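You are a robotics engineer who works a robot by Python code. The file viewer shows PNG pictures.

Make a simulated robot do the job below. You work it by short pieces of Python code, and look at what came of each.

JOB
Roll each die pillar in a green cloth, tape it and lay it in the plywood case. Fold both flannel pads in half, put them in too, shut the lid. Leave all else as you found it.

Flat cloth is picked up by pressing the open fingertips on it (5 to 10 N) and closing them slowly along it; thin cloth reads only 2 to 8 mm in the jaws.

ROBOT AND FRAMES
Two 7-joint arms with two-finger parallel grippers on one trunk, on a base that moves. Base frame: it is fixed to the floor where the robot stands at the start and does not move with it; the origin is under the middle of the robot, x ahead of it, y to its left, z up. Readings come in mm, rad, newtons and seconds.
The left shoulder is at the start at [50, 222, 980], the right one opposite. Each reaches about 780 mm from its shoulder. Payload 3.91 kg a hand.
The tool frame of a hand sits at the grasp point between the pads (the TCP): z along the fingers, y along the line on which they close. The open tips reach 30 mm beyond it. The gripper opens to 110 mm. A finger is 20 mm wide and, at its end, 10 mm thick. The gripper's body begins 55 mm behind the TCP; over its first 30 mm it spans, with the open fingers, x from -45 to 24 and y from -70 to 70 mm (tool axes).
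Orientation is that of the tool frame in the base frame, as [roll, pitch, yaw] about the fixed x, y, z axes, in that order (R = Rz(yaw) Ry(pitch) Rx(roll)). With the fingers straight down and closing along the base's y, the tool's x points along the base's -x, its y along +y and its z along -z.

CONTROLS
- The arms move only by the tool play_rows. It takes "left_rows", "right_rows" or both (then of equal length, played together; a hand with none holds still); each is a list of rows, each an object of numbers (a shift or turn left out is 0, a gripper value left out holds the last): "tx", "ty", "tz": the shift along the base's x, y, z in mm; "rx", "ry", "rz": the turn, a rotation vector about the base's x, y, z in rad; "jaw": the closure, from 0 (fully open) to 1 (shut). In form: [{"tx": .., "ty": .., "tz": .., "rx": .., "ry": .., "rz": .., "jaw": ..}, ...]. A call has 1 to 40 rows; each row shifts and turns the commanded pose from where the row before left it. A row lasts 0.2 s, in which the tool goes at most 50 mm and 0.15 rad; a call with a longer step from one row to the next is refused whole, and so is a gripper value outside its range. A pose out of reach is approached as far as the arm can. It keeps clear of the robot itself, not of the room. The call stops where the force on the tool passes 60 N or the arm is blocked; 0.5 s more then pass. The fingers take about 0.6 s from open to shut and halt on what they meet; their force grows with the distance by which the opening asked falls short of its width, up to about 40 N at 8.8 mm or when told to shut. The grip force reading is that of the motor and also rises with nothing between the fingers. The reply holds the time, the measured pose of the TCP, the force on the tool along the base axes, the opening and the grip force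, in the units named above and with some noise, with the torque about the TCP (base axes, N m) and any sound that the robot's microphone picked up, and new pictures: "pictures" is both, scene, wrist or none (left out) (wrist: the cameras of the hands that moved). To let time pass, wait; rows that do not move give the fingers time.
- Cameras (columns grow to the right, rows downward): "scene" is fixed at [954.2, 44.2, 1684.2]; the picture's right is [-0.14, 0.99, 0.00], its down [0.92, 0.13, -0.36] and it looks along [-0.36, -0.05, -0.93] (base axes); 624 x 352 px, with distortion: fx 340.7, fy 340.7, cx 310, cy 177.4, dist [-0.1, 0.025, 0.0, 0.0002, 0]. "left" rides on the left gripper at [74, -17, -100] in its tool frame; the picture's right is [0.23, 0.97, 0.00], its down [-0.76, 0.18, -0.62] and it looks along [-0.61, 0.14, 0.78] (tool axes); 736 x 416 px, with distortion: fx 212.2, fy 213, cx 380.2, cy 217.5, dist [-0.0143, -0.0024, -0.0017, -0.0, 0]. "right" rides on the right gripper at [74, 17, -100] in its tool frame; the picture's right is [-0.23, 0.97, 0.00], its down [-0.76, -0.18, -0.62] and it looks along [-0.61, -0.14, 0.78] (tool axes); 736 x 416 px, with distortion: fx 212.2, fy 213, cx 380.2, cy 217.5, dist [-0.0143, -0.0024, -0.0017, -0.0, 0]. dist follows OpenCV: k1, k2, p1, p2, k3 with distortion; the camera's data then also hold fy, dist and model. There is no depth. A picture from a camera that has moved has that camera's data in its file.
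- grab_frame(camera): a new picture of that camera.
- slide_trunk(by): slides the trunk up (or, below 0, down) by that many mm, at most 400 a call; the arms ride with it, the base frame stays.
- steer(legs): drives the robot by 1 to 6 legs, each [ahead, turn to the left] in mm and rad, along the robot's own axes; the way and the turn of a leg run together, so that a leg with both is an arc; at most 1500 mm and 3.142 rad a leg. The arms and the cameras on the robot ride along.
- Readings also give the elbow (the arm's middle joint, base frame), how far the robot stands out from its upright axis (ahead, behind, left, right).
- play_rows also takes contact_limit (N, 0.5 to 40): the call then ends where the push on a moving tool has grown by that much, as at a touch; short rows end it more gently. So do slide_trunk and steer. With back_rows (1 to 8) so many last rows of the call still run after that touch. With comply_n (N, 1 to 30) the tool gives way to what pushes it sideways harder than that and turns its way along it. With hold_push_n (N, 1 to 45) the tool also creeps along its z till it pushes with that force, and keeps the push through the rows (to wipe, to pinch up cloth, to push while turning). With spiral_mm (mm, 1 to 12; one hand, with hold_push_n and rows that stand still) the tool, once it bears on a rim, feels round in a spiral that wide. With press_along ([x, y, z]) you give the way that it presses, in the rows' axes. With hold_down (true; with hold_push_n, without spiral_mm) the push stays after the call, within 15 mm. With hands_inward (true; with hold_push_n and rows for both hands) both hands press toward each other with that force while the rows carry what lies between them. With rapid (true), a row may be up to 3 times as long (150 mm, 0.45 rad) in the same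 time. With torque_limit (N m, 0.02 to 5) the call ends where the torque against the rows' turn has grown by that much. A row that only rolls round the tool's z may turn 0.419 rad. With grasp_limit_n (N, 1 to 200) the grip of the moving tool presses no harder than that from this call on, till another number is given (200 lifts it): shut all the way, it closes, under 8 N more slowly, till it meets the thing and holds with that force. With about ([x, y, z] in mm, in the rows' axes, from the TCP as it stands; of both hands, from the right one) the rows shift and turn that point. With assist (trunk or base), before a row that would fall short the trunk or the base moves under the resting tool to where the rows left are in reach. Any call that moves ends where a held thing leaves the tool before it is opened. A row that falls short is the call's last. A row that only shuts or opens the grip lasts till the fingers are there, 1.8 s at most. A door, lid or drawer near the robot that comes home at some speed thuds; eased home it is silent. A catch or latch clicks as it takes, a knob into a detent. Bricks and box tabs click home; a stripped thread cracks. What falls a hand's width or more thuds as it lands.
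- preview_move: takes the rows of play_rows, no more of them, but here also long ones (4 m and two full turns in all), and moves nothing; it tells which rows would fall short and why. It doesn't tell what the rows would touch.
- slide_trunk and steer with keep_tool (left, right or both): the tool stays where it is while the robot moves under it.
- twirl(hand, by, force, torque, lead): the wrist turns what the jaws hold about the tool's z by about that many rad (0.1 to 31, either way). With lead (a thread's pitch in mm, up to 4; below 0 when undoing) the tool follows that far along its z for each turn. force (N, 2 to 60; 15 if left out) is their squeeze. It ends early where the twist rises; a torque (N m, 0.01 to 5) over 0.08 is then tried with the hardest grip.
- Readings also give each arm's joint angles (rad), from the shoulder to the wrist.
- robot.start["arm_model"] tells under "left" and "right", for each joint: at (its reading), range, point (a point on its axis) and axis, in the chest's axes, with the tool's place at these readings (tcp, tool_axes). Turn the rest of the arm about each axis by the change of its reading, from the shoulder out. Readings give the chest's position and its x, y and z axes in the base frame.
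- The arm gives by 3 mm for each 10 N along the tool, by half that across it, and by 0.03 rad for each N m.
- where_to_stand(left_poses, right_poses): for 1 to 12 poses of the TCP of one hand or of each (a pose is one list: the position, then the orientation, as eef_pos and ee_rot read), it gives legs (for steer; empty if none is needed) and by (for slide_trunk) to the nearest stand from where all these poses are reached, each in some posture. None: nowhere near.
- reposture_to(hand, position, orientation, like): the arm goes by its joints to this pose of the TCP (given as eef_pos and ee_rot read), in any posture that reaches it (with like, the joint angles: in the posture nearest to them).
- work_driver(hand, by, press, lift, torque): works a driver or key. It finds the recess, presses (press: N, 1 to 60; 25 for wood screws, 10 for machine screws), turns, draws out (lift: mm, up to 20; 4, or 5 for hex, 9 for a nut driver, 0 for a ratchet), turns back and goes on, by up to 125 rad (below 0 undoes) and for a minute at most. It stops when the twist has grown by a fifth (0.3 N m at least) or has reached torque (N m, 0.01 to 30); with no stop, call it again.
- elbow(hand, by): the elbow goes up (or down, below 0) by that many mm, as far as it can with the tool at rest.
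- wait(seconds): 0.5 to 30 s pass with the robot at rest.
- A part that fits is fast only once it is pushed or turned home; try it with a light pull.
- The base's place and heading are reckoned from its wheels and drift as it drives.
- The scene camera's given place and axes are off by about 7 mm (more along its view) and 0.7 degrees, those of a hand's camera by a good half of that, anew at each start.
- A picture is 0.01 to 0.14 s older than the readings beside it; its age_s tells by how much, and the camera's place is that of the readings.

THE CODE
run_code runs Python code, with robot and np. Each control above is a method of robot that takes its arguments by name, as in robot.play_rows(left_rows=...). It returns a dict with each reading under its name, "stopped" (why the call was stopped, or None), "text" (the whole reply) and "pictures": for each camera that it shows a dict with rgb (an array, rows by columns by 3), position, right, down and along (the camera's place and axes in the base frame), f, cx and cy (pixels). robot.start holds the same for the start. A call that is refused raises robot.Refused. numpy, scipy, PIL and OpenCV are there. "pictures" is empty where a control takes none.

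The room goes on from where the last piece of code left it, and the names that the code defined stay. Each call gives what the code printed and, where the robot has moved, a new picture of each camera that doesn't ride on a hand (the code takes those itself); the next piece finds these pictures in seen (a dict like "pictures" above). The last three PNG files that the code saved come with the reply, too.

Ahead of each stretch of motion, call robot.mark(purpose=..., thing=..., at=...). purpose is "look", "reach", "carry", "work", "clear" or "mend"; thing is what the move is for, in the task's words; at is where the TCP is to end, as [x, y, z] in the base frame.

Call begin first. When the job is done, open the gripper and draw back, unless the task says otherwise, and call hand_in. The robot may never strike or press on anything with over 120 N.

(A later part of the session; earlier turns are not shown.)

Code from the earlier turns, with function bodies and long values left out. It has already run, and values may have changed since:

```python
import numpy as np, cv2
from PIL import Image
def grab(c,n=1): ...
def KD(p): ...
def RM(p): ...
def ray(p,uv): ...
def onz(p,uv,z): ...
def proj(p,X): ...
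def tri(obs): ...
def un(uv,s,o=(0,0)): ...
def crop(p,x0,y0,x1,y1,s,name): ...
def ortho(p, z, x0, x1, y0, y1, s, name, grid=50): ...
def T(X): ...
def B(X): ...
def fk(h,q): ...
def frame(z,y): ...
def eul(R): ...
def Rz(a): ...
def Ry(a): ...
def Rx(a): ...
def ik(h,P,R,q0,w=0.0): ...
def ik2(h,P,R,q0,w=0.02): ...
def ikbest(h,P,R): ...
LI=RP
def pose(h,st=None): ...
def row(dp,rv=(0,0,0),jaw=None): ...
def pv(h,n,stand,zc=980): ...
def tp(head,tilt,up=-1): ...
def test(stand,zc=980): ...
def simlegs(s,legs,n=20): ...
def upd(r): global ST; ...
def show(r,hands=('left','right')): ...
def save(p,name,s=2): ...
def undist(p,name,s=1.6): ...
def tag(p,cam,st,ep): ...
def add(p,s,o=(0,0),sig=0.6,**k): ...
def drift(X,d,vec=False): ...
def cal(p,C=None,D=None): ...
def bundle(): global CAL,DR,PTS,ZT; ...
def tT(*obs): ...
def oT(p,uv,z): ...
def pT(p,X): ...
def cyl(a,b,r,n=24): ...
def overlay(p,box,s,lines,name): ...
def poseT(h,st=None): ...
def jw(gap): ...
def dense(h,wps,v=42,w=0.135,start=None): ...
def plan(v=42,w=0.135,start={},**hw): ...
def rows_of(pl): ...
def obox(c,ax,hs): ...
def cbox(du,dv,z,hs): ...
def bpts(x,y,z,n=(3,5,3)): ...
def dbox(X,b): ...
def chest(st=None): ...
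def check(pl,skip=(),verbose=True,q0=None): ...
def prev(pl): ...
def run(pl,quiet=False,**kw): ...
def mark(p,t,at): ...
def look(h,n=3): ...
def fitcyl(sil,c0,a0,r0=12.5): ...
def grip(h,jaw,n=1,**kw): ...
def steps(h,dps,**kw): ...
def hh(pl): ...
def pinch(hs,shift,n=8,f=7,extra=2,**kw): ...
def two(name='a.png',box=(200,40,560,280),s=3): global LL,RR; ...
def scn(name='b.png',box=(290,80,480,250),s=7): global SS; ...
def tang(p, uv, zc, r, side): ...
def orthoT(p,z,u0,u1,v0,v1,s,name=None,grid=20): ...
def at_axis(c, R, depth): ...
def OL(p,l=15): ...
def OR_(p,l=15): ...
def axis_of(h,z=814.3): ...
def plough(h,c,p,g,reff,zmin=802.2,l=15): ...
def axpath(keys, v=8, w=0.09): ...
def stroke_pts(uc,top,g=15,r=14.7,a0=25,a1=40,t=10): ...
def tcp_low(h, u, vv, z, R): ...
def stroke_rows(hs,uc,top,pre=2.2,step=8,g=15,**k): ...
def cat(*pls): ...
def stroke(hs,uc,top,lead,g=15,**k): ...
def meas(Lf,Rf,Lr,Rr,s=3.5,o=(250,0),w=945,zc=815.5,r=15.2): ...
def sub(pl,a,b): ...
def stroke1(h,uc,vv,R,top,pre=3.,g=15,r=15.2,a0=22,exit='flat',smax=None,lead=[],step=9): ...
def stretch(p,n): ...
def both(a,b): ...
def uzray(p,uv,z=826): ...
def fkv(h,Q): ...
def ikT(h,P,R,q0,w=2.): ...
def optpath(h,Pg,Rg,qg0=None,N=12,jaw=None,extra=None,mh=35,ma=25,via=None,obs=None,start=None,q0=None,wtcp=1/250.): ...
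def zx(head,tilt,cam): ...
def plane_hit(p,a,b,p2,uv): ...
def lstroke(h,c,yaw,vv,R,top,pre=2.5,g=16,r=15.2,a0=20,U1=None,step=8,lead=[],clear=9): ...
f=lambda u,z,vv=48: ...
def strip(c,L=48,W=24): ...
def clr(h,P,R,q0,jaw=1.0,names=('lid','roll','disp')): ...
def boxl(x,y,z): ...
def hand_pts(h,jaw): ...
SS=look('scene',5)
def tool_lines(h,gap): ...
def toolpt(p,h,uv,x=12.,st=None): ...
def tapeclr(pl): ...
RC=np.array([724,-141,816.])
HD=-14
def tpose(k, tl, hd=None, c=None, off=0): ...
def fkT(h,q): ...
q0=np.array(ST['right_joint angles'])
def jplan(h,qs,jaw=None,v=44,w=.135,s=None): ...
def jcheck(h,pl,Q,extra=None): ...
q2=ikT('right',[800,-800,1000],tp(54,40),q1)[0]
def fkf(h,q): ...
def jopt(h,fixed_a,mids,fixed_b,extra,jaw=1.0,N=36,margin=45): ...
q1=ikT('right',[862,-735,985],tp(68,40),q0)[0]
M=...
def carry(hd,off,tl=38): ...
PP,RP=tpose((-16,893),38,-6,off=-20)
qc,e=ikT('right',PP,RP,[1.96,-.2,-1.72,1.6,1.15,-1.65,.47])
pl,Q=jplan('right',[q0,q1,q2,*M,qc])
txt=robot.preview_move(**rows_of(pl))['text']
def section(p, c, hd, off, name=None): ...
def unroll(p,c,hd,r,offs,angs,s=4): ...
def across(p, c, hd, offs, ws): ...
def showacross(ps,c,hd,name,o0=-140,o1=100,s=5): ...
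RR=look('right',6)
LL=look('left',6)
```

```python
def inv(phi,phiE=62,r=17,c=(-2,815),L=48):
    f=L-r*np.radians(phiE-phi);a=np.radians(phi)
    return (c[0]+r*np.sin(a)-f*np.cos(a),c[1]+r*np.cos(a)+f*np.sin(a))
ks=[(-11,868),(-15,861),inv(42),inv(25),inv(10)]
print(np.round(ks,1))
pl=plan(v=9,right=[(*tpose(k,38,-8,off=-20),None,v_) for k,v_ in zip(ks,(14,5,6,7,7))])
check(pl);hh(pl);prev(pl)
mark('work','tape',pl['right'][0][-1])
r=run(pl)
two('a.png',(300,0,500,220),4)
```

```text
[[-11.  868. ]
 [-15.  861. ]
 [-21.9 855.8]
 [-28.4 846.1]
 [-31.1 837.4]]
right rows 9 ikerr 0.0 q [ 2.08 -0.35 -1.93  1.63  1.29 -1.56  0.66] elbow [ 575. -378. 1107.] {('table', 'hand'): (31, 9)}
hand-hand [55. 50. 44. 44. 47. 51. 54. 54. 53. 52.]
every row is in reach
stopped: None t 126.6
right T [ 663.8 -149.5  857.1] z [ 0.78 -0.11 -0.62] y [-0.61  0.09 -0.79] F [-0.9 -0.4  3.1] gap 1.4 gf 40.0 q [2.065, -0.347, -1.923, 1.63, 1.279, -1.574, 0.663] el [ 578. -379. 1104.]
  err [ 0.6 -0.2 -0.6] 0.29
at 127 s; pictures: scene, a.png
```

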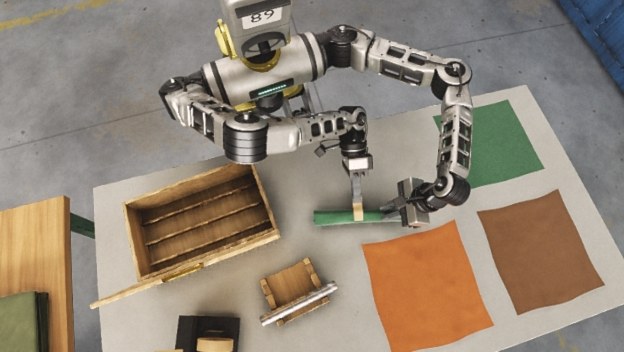

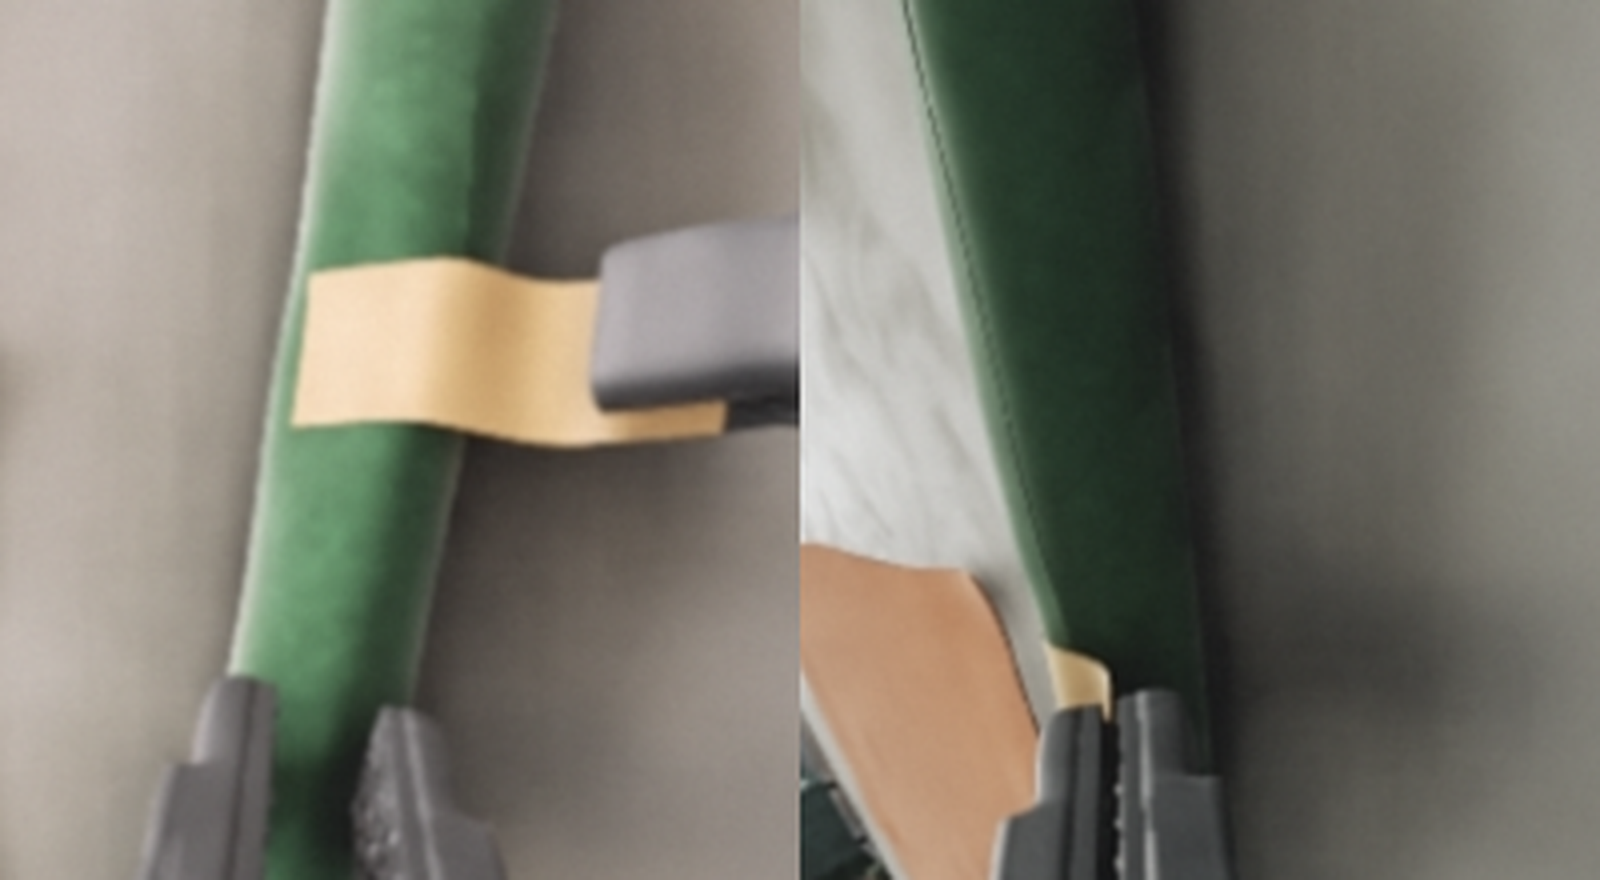

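```python
def sec(X): x=Rz(-HD)@(np.array(X)-RC);return np.array([x[0],x[1],X[2]]).round(1)
o=(300,0)
for a,b in (((450,258),(245,643)),((560,280),(308,668))):
    X,res=tT((LL,un(a,4,o)),(RR,un(b,4,o)));print(sec(X),res)
P,R=poseT('right')
for x in (12,-12):
    for uv in {12:[(311,272),(380,264),(450,258),(500,268),(560,280)],-12:[(293,427),(350,423),(415,421),(480,433),(555,447),(724,430)]}[x]:
        t=toolpt(LL,'right',un(uv,4,o),x-1.5);print(x,uv,t,sec(P+R@t))
showacross([RR,LL],RC,HD,'b.png',-80,60,7)
```

```text
[ -6.2 -28.5 833.2] [1.1 1.1]
[-24.5 -29.8 832.8] [0.6 0.6]
12 (311, 272) [ 10.5 -14.4  76.8] [ 13.7 -26.  821.1]
12 (380, 264) [ 10.5 -12.5  64.8] [  3.2 -27.2 827. ]
12 (450, 258) [ 10.5 -10.2  53.7] [ -6.9 -28.2 832. ]
12 (500, 268) [10.5 -4.9 47.3] [-15.2 -29.  831.8]
12 (560, 280) [10.5  1.5 39.6] [-25.1 -30.1 831.5]
-12 (293, 427) [-13.5 -13.9  77.9] [ 11.9  -2.1 820.1]
-12 (350, 423) [-13.5 -12.8  67.3] [  2.9  -3.1 825.8]
-12 (415, 421) [-13.5 -10.7  56.5] [ -6.9  -4.1 830.8]
-12 (480, 433) [-13.5  -3.3  48.2] [-17.9  -5.2 830.1]
-12 (555, 447) [-13.5   5.7  38.3] [-31.2  -6.5 829.1]
-12 (724, 430) [-13.5   4.7  12.1] [-51.1  -8.6 846. ]
view angle -56.8 dist 161
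view angle 5.3 dist 159
at 127 s; pictures: b.png
```

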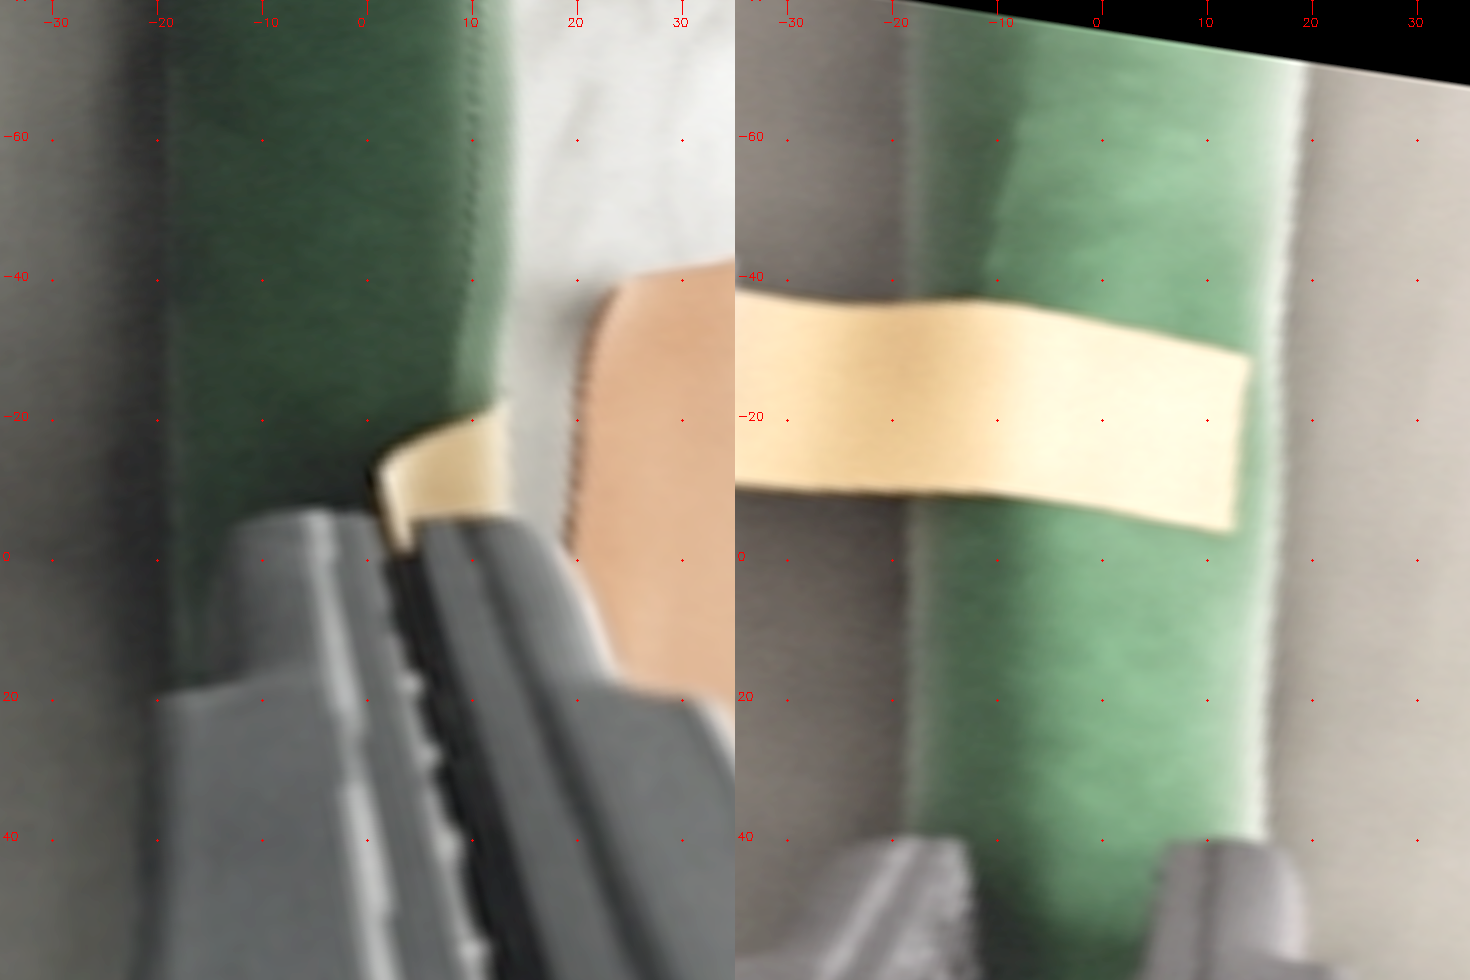

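```python
ks=[(-31,829),(-28,821.5),(-23.5,816.5),(-19,814),(-17,812.5)]
pl=plan(v=5,right=[(*tpose(k,39,-8,off=-20),None,v_) for k,v_ in zip(ks,(6,6,5,3,2))])
check(pl);hh(pl);prev(pl)
r=run(pl,contact_limit=6);show(r,['left'])
P,R=poseT('right');print(sec(P+33*R[:,2]))
two('a.png',(300,0,500,220),4)
```

```text
right rows 8 ikerr 0.0 q [ 2.01 -0.34 -1.98  1.61  1.24 -1.53  0.66] elbow [ 584. -380. 1091.] {('table', 'hand'): (6, 8)}
hand-hand [52. 51. 51. 50. 50. 51. 51. 52. 52.]
every row is in reach
stopped: None t 128.6
right T [ 676.3 -152.4  834.5] z [ 0.77 -0.11 -0.63] y [-0.63  0.09 -0.78] F [-2.   0.4  3.7] gap 1.4 gf 40.5 q [1.963, -0.321, -1.939, 1.609, 1.197, -1.58, 0.646] el [ 592. -384. 1080.]
  err [-1.   0.3  1.2] 0.26
stopped: None t 128.6
left T [737.7 -78.5 855.9] z [-0.12 -0.49 -0.86] y [-0.97  0.24 -0.  ] F [ 0.3 -0.6  7. ] gap 16.1 gf 1.4 q [1.749, 0.766, -1.721, 1.386, -0.929, 1.443, -1.353] el [ 498.  133. 1018.]
[-18.1 -19.9 813.6]
at 129 s; pictures: scene, a.png
```

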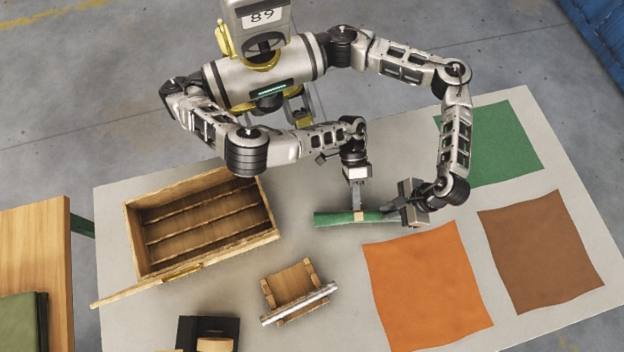

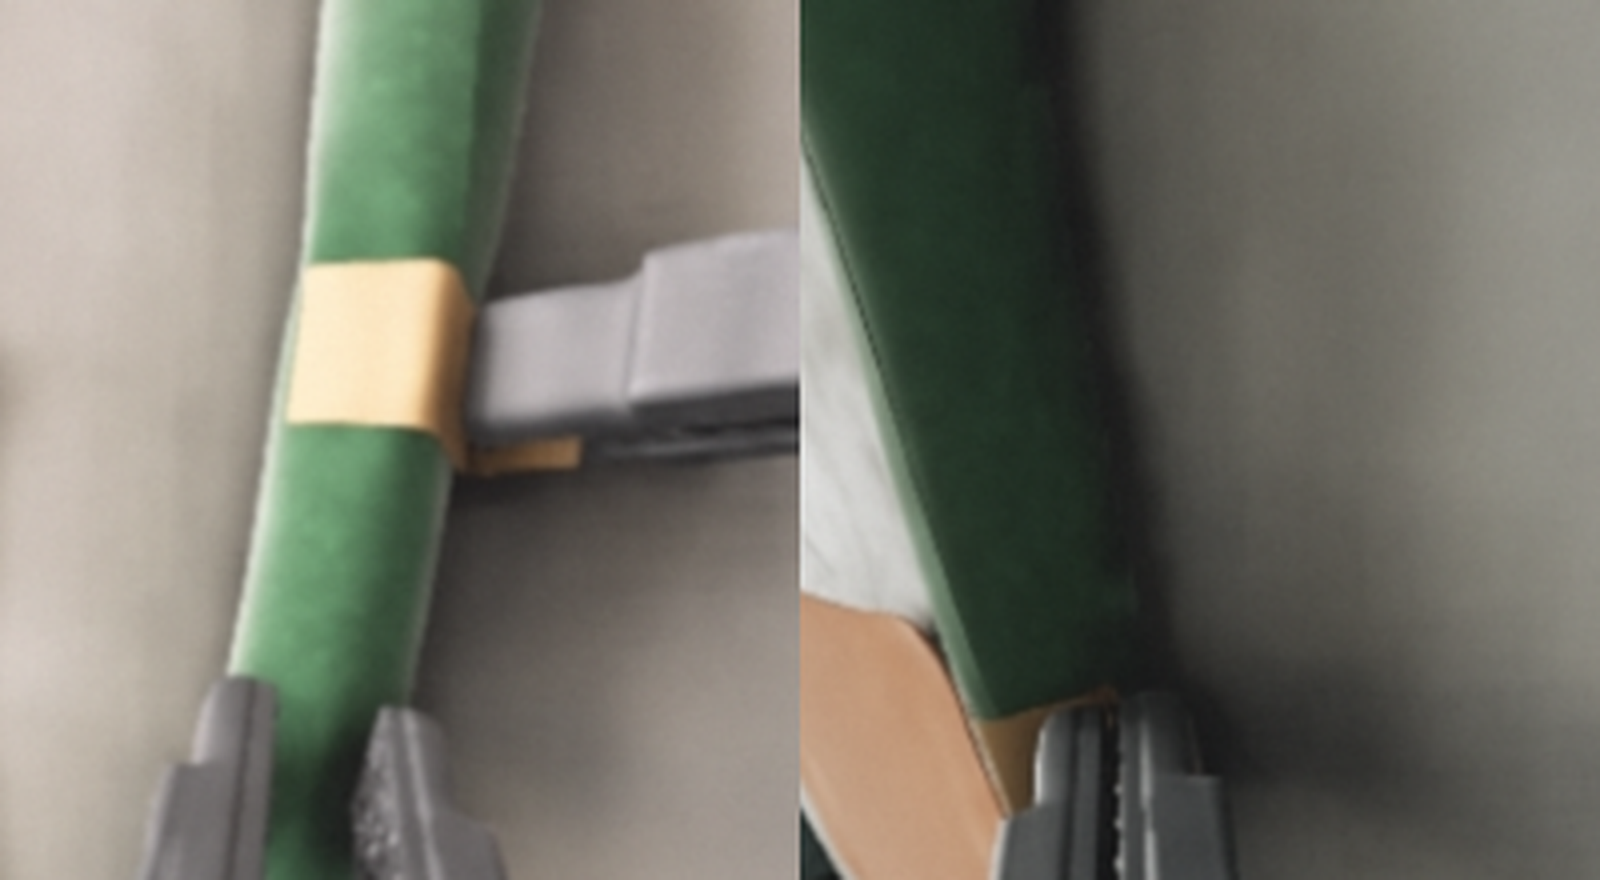

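```python
P,R=poseT('right');zt=R[:,2]
CT=RC+Rz(HD)@[-2,-16,0]
RD=tp(-12,90)
pl=plan(v=22,right=[(P-3*zt+[0,0,1],R,jw(10),2.5),(P-30*zt+[0,0,2],R,None,15),([CT[0]-22,CT[1]+2,890],tp(-10,62),jw(14)),([CT[0]+12,CT[1]-4,893],RD,jw(16))])
q=check(pl);hh(pl);prev(pl)
P2,R2=pl['right'][0][-1],RD
for Pq,Rq in (([CT[0]+14,CT[1]-4,836],RD),([690,-330,960],tp(-3,88)),([635,-553,960],tp(6.5,88)),([640,-553,850],tp(6.5,88))):
    qq,e=ikT('right',Pq,Rq,q['right']);q['right']=qq;print(Pq,qq.round(2),round(e,1),fkT('right',qq)[2][3].round(0))
```

```text
right rows 11 ikerr 0.0 q [ 1.8  -0.16 -1.55  0.95  1.76 -1.69 -0.11] elbow [ 621. -425. 1046.] {('table', 'hand'): (6, 1)}
hand-hand [51. 51. 50. 52. 56. 49. 25. 22. 21. 12. 10. 12.]
every row is in reach
[np.float64(732.1886582178533), np.float64(-160.04088782921662), 836] [ 1.7  -0.15 -1.61  1.01  1.71 -1.59 -0.09] 0.0 [ 628. -429. 1017.]
[690, -330, 960] [ 1.91  0.43 -1.44  1.67  1.88 -1.81 -0.12] 0.0 [ 621. -601. 1075.]
[635, -553, 960] [ 1.93  1.2  -1.34  2.09  1.96 -1.96 -0.59] 0.0 [ 496. -780. 1029.]
[640, -553, 850] [ 1.71  1.3  -1.5   2.23  1.7  -1.69 -0.62] 0.0 [ 479. -793.  996.]
at 129 s; pictures: scene
```

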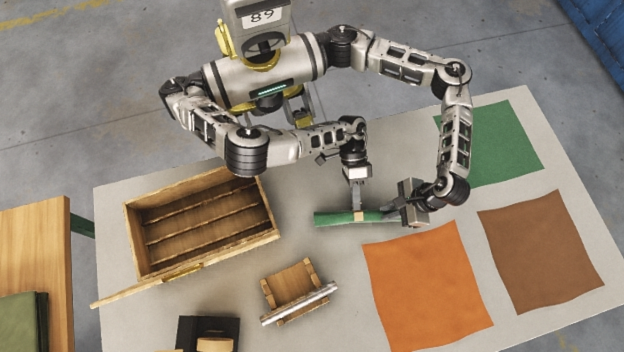

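```python
pl=plan(v=18,right=[(P-3*zt+[0,0,1],R,jw(10),2.5),(P-28*zt+[0,0,3],R,None,14),(P-48*zt+[4,0,18],tp(-8,46),jw(15))])
hh(pl);mark('clear','tape',pl['right'][0][-1])
r=run(pl)
two('a.png',(300,0,500,220),4)
```

```text
hand-hand [51. 51. 50. 50. 53. 57. 63. 65.]
stopped: None t 130.8
right T [ 644.6 -147.6  882.2] z [ 0.69 -0.1  -0.72] y [-0.71  0.1  -0.7 ] F [-0.4  1.3  3.2] gap 14.3 gf 0.1 q [2.023, -0.283, -1.759, 1.623, 1.344, -1.658, 0.557] el [ 589. -394. 1100.]
  err [ 1.1 -0.4 -0.6] 0.45
at 131 s; pictures: scene, a.png
```

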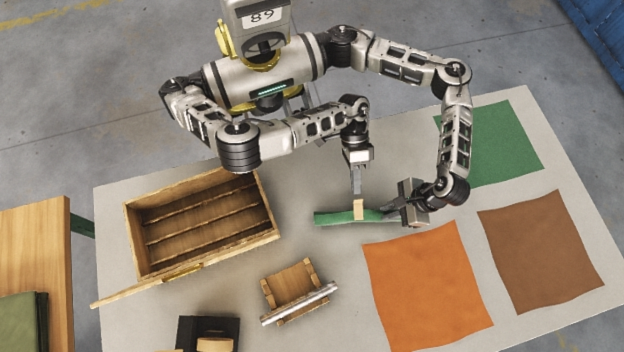

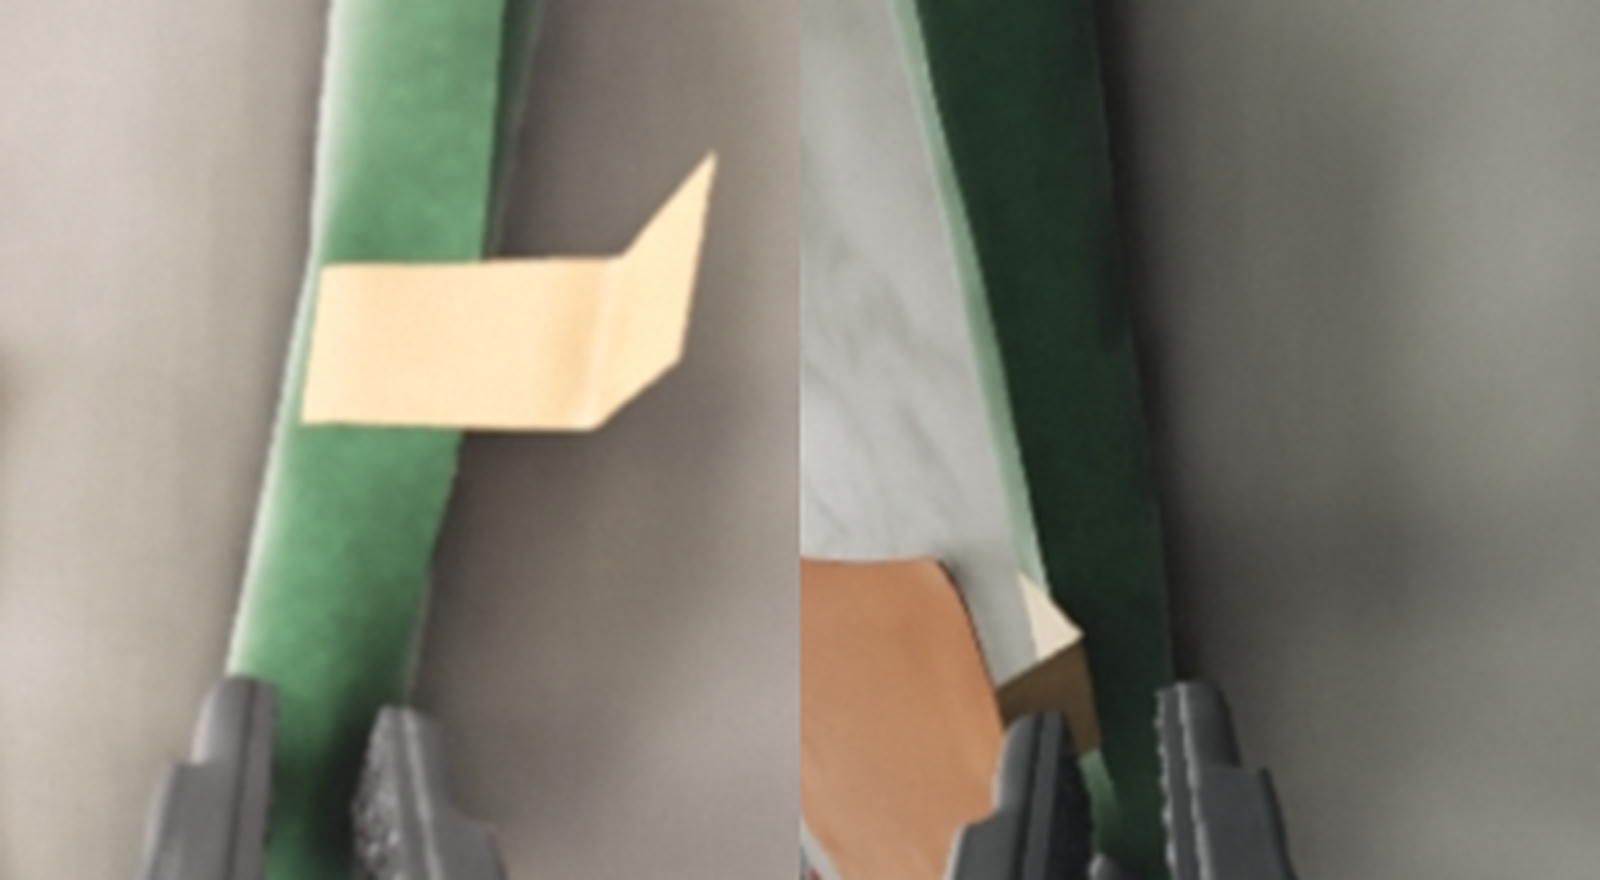

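```python
def offpt(p,uv,off):
    q=cal(p);o=Rz(-HD)@(T(q['position'])-RC);dd=Rz(-HD)@T(ray(q,uv));x=o+dd*(off-o[1])/dd[1];return np.array([x[0],x[1],x[2]+RC[2]]).round(1)
o=(300,0)
for a,b in (((622,257),(283,634)),((716,152),(195,690))):
    X,res=tT((LL,un(a,4,o)),(RR,un(b,4,o)));print(sec(X),res)
for uv,of in (((322,267),-26),((400,265),-27),((480,262),-28),((550,258),-29),((622,257),-30),((716,152),-31)): print(uv,offpt(LL,un(uv,4,o),of))
print(offpt(RR,un((220,572),4,o),-27))
RR=look('right',6);LL=look('left',6);SS=look('scene',5)
showacross([RR,LL,SS],RC,HD,'b.png',-100,70,6)
crop(RR,320,110,410,210,10,'a.png')
```

```text
[-29.7 -29.9 843.3] [1. 1.]
[-30.4 -30.2 866.5] [0.9 0.9]
(322, 267) [ 12.2 -26.  823.7]
(400, 265) [  0.3 -27.  828.7]
(480, 262) [-11.3 -28.  833.7]
(550, 258) [-21. -29. 838.]
(622, 257) [-30.8 -30.  841.6]
(716, 152) [-31.9 -31.  864.3]
[ 13.2 -27.  823.9]
view angle -49.5 dist 193
view angle 5.3 dist 159
view angle 14.3 dist 911
at 131 s; pictures: b.png, a.png
```

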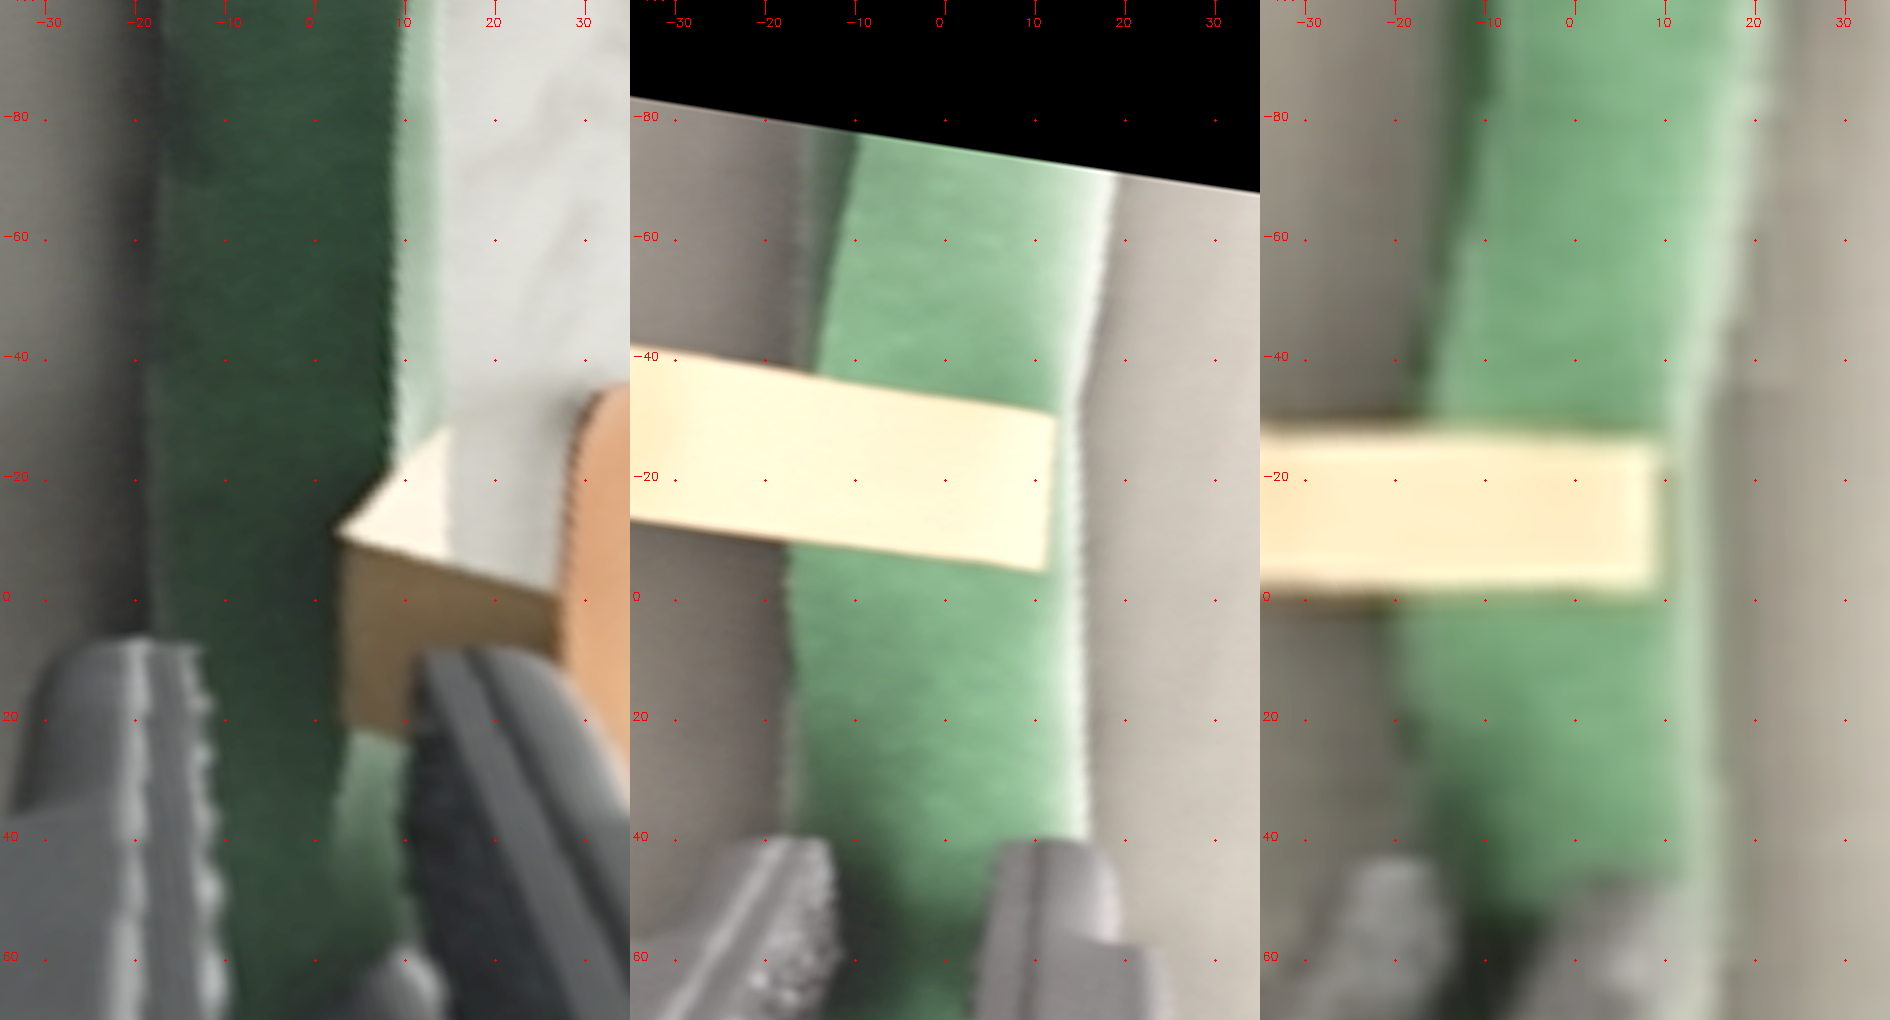

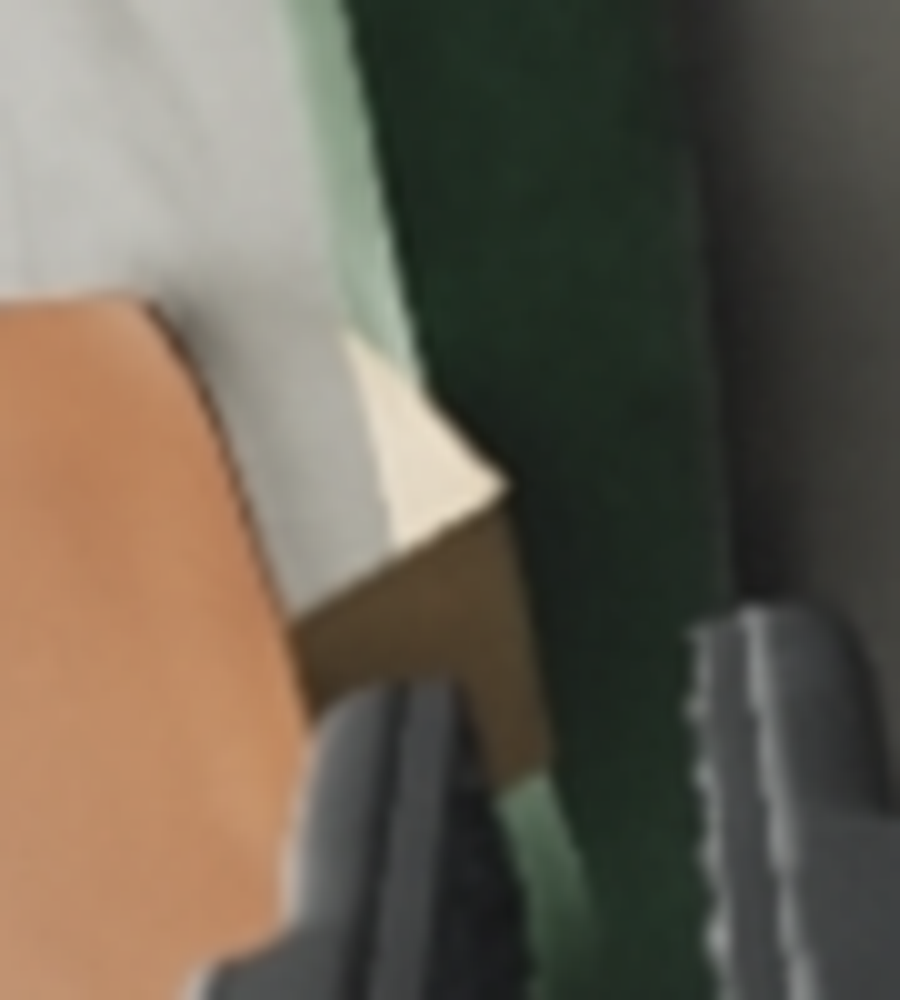

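```python
def fpose(x,z,tl,hd=-12,off=-16):   # centre of the fingertip face at section coords (x,z)
    R=tp(hd,tl);X=RC+Rz(HD)@[x,off,0];X[2]=z;return X-30*R[:,2],R
W=[(*fpose(-42,880,58),jw(6)),(*fpose(-14,872,70),1.0,14),(*fpose(-11,846,70),None,12),(*fpose(-13,834,70),None,6)]
pl=plan(v=18,right=W);check(pl);hh(pl);prev(pl)
P,R,J=pl['right']
for i in range(len(P)): print(i,sec(P[i]+30*R[i][:,2]))
```

```text
right rows 10 ikerr 0.0 q [ 1.84 -0.16 -1.67  1.33  1.53 -1.58  0.24] elbow [ 619. -426. 1056.] {('table', 'hand'): (30, 10)}
hand-hand [64. 56. 38. 23. 20. 19. 17. 18. 20. 21. 20.]
every row is in reach
0 [-54.7 -23.6 860.7]
1 [-51.6 -20.8 868.7]
2 [-44.6 -16.8 879.5]
3 [-34.1 -15.  878.8]
4 [-20.5 -15.4 875.8]
5 [-13.9 -16.  871.8]
6 [-12. -16. 862.]
7 [-11.1 -16.  848.8]
8 [-11.2 -16.  841.2]
9 [-12.1 -16.  835.8]
10 [-13. -16. 834.]
at 131 s; pictures: scene
```

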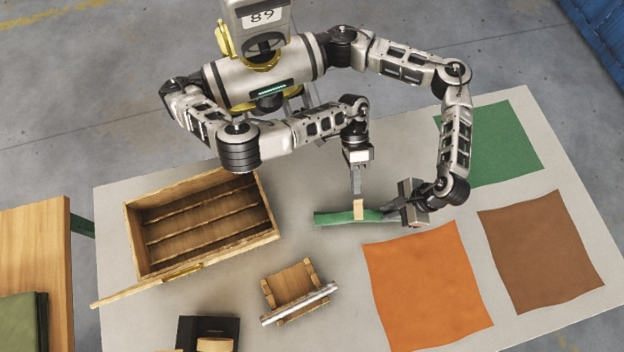

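```python
mark('work','tape',fpose(-14.3,826.5,70)[0])
r=run(pl,quiet=True)
r=upd(robot.play_rows(right_rows=[row(B(Rz(HD)@[-1.7,0,-1.5]))]*2+[{}]*2,hold_push_n=7,hold_down=True));show(r)
P,R=poseT('right');print(sec(P+30*R[:,2]))
two('a.png',(300,0,500,220),4)
```

```text
stopped: None t 134.3
left T [737.7 -78.5 855.8] z [-0.12 -0.49 -0.86] y [-0.97  0.24 -0.  ] F [ 0.  -0.2  7.1] gap 16.1 gf 1.2 q [1.749, 0.766, -1.721, 1.386, -0.929, 1.445, -1.353] el [ 498.  133. 1018.]
right T [ 695.7 -150.5  854. ] z [ 0.34 -0.07 -0.94] y [-0.92  0.19 -0.34] F [-0.4 -0.8  1.2] gap 0.0 gf 28.3 q [1.833, -0.162, -1.686, 1.344, 1.518, -1.56, 0.248] el [ 620. -425. 1053.]
[-14.9 -15.6 825.8]
at 135 s; pictures: scene, a.png
```

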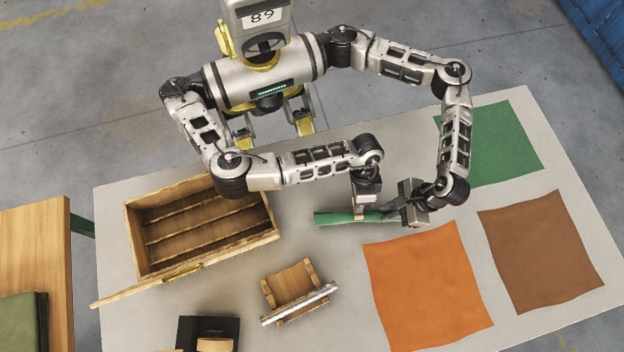

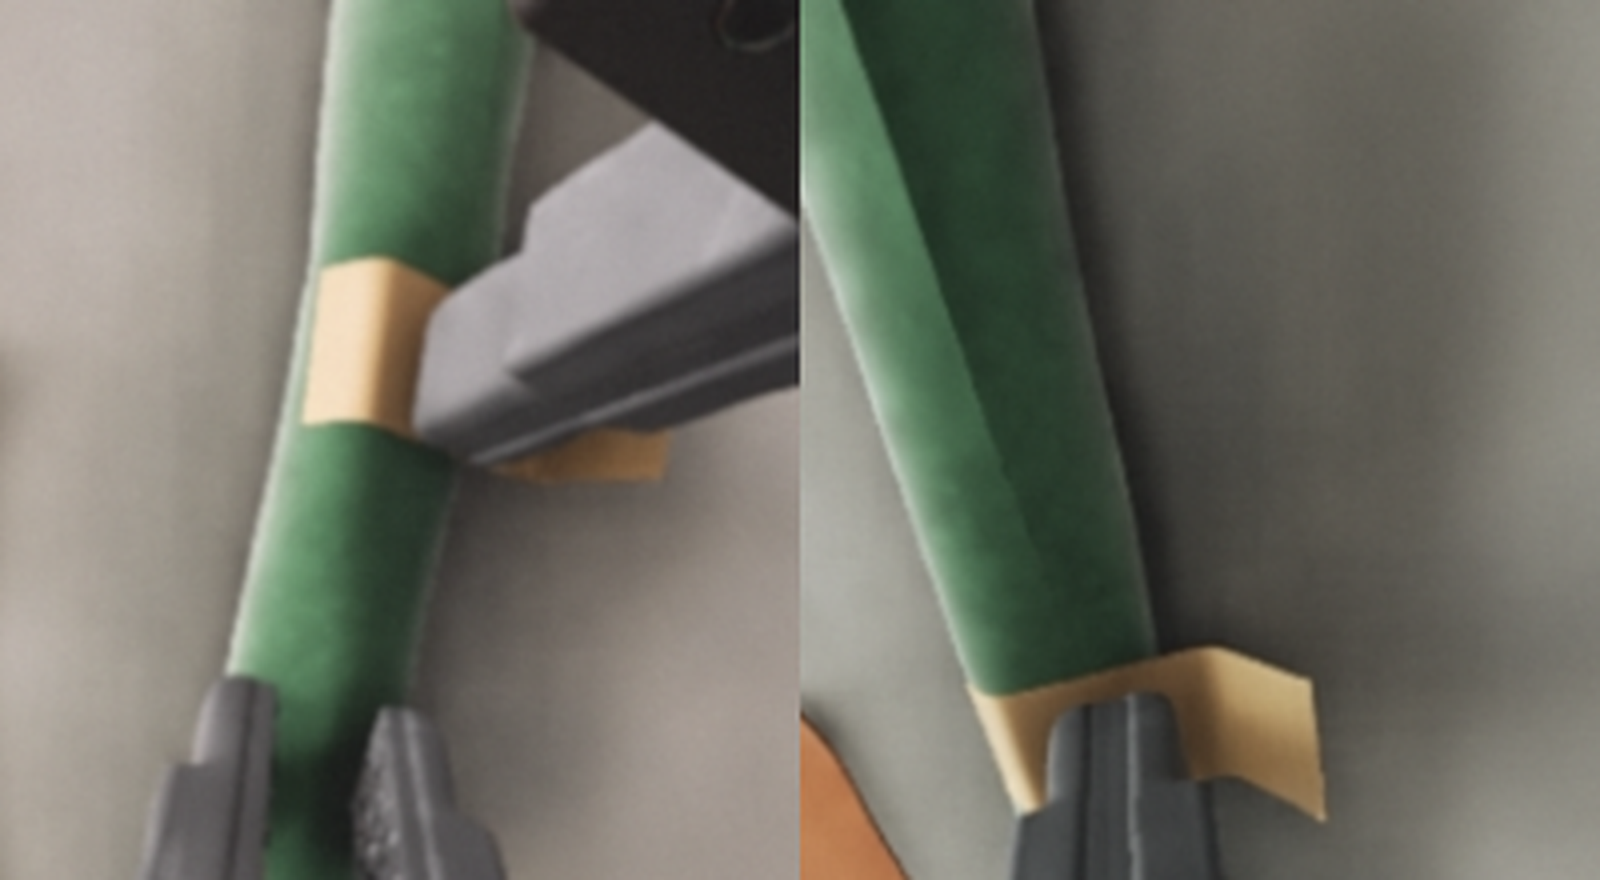

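```python
r=upd(robot.wait(seconds=1.0));show(r);print(r['text'][:1500])
P,R=poseT('right');print(sec(P+30*R[:,2]))
two('a.png',(300,0,500,220),4)
```

```text
stopped: None t 135.7
left T [737.5 -78.6 855.8] z [-0.12 -0.49 -0.87] y [-0.97  0.24 -0.  ] F [ 0.7 -0.3  6.7] gap 16.1 gf 1.3 q [1.749, 0.766, -1.721, 1.386, -0.929, 1.445, -1.353] el [ 498.  133. 1018.]
right T [ 696.6 -150.4  852.8] z [ 0.34 -0.07 -0.94] y [-0.92  0.19 -0.34] F [-2.   0.1  6.8] gap 0.0 gf 28.7 q [1.829, -0.162, -1.688, 1.34, 1.513, -1.559, 0.248] el [ 620. -425. 1052.]
time: 135.7
left_eef_pos: [711.1, 210.9, 855.8]
left_ee_rot: [-3.14, -0.524, -1.419]
left_force: [0.8, 0.0, 6.7]
left_mean force: [0.73, -0.09, 6.64]
left_moment: [0.06, 0.46, 0.0]
left_finger_gap: 16.1
left_gripper_force: 1.3
left_joint angles: [1.749, 0.766, -1.721, 1.386, -0.929, 1.445, -1.353]
left_elbow: [409.0, 314.0, 1018.0]
right_eef_pos: [700.9, 128.8, 852.8]
right_ee_rot: [-2.791, 0.003, -1.382]
right_force: [-1.9, -0.7, 6.8]
right_mean force: [-1.78, -0.73, 5.95]
right_still pressing with: 7
right_moment: [0.11, 0.12, -0.06]
right_finger_gap: 0.0
right_gripper_force: 28.7
right_joint angles: [1.829, -0.162, -1.688, 1.34, 1.513, -1.559, 0.248]
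right_elbow: [736.0, -154.0, 1052.0]
trunk travel left (down, up): [-222.0, 260.0]
robot x, y, heading: [367.1, -181.0, 0.509]
stands out: [570.0, 290.0, 480.0, 290.0]
chest position: [370.9, -182.3, 980.0]
chest axes: [[0.8719, 0.4898, 0.0011], [-0.4898, 0.8719, 0.0002], [-0.0009, -0.0007, 1.0]]
[-14.  -15.3 824.6]
at 136 s; pictures: scene, a.png
```

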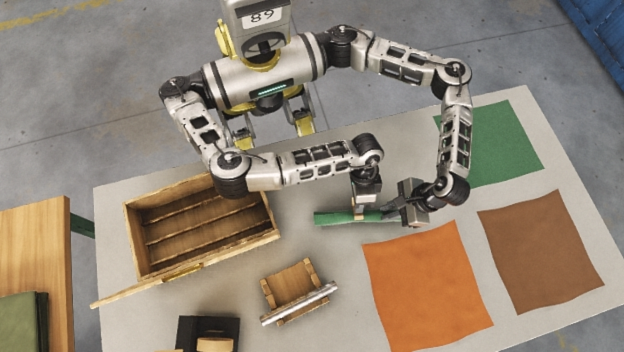

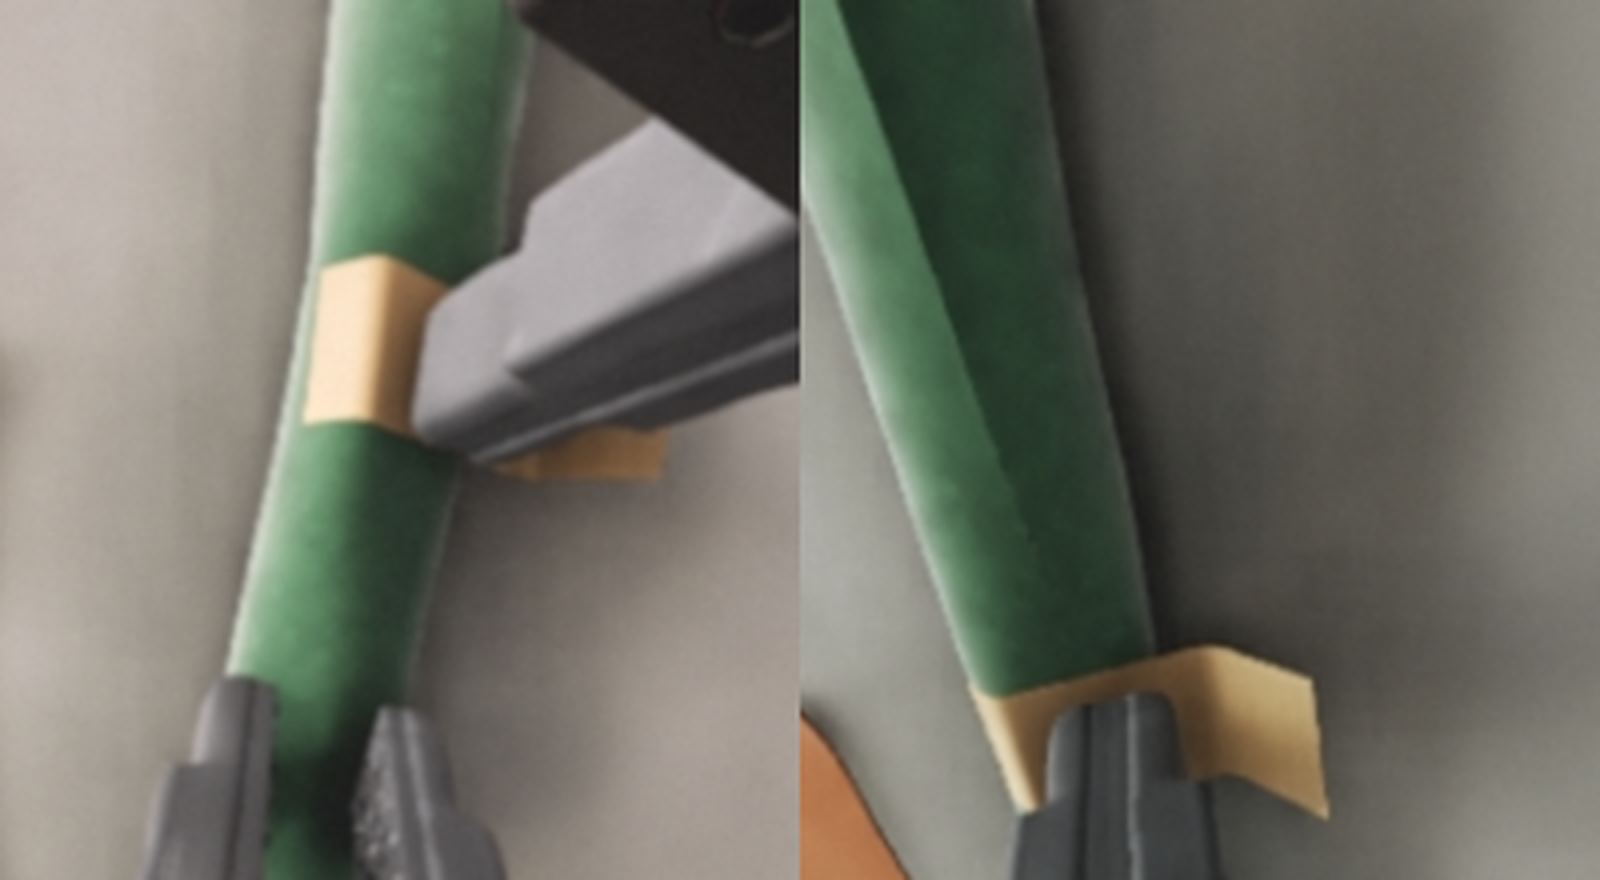

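```python
def rollpath(c0,a0,s0,al,sc,rt=14.8,rb=14.3,hd=-12,off=-15.5):
    out=[]
    for a,s in zip(al,sc):
        D=np.radians(a-a0)+(s0-s)/rt;ar=np.radians(a)
        x=c0[0]+rb*D+rt*np.sin(ar)-s*np.cos(ar);z=c0[1]+rt*np.cos(ar)+s*np.sin(ar)
        out.append(fpose(x,z,90+a,hd,off))
    return out,c0[0]+rb*D,np.degrees(D)
c0=(-0.3,813.9);s0=9.2
al=np.linspace(-20,17,9);sc=np.linspace(s0,0,9)
RPth,cx,D=rollpath(c0,-20,s0,al,sc);print(cx,D,[sec(P+30*R[:,2]) for P,R in RPth])
plr={'right':(np.array([p[0] for p in RPth]),np.array([p[1] for p in RPth]),np.ones(9))}
check(plr);prev(plr)
PL,RL_=poseT('left')
pll=plan(v=40,left=[(PL-22*RL_[:,2]+[0,0,6],None,None,12),([715,10,905],Rz(-8)@OL(0,20),jw(40)),([605,196,885],LI,jw(90))])
check(pll);hh(pll);prev(pll)
```

```text
17.823726261491185 72.61629537299712 [array([-14. , -15.5, 824.7]), array([ -9.7, -15.5, 826. ]), array([ -5.3, -15.5, 827.2]), array([ -0.8, -15.5, 828. ]), array([  3.8, -15.5, 828.6]), array([  8.4, -15.5, 828.9]), array([ 13. , -15.5, 828.9]), array([ 17.6, -15.5, 828.6]), array([ 22.2, -15.5, 828.1])]
right rows 8 ikerr 0.1 q [ 1.75 -0.31 -1.82  0.47  2.19 -1.73  2.68] elbow [ 607. -385. 1026.] {('lid', 'arm'): (41, 8), ('table', 'hand'): (21, 0)}
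right hand would fall short: row 5, 6, 7, 8 (row 5: joint 7 at its end (1 is at the shoulder); short by 0.0 mm and 0.244 rad; another posture of the arm reaches the last pose; with assist the robot looks for a place from which the rows are in reach)
left rows 11 ikerr 0.0 q [ 2.06  1.4  -1.82  1.64 -1.47  1.8  -1.45] elbow [ 324.  211. 1008.] {('table', 'hand'): (24, 0)}
hand-hand [ 18.  20.  29.  41.  60.  74.  92. 113. 138. 164. 191. 204.]
every row is in reach
at 136 s; pictures: scene
```

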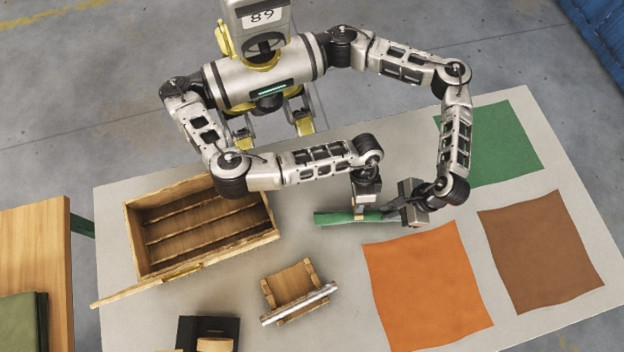

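```python
_R38=frame([np.cos(np.radians(38)),0,-np.sin(np.radians(38))],[0,0,-1])
def tp(head,tilt): return Rz(head)@Ry(tilt-38)@_R38
print(np.abs(tp(-12,70)-poseT('right')[1]).max())
al=np.linspace(-20,16,9)
RPth,cx,D=rollpath(c0,-20,s0,al,sc);print(cx,D)
plr={'right':(np.array([p[0] for p in RPth]),np.array([p[1] for p in RPth]),np.ones(9))}
check(plr);prev(plr)
```

```text
0.003734159089916228
17.574144178455995 71.61629537299712
right rows 8 ikerr 0.0 q [ 1.67 -0.29 -1.5   0.52  1.84 -1.79 -0.39] elbow [ 612. -391. 1009.] {('lid', 'arm'): (34, 7), ('table', 'hand'): (21, 0)}
every row is in reach
at 136 s; pictures: scene
```

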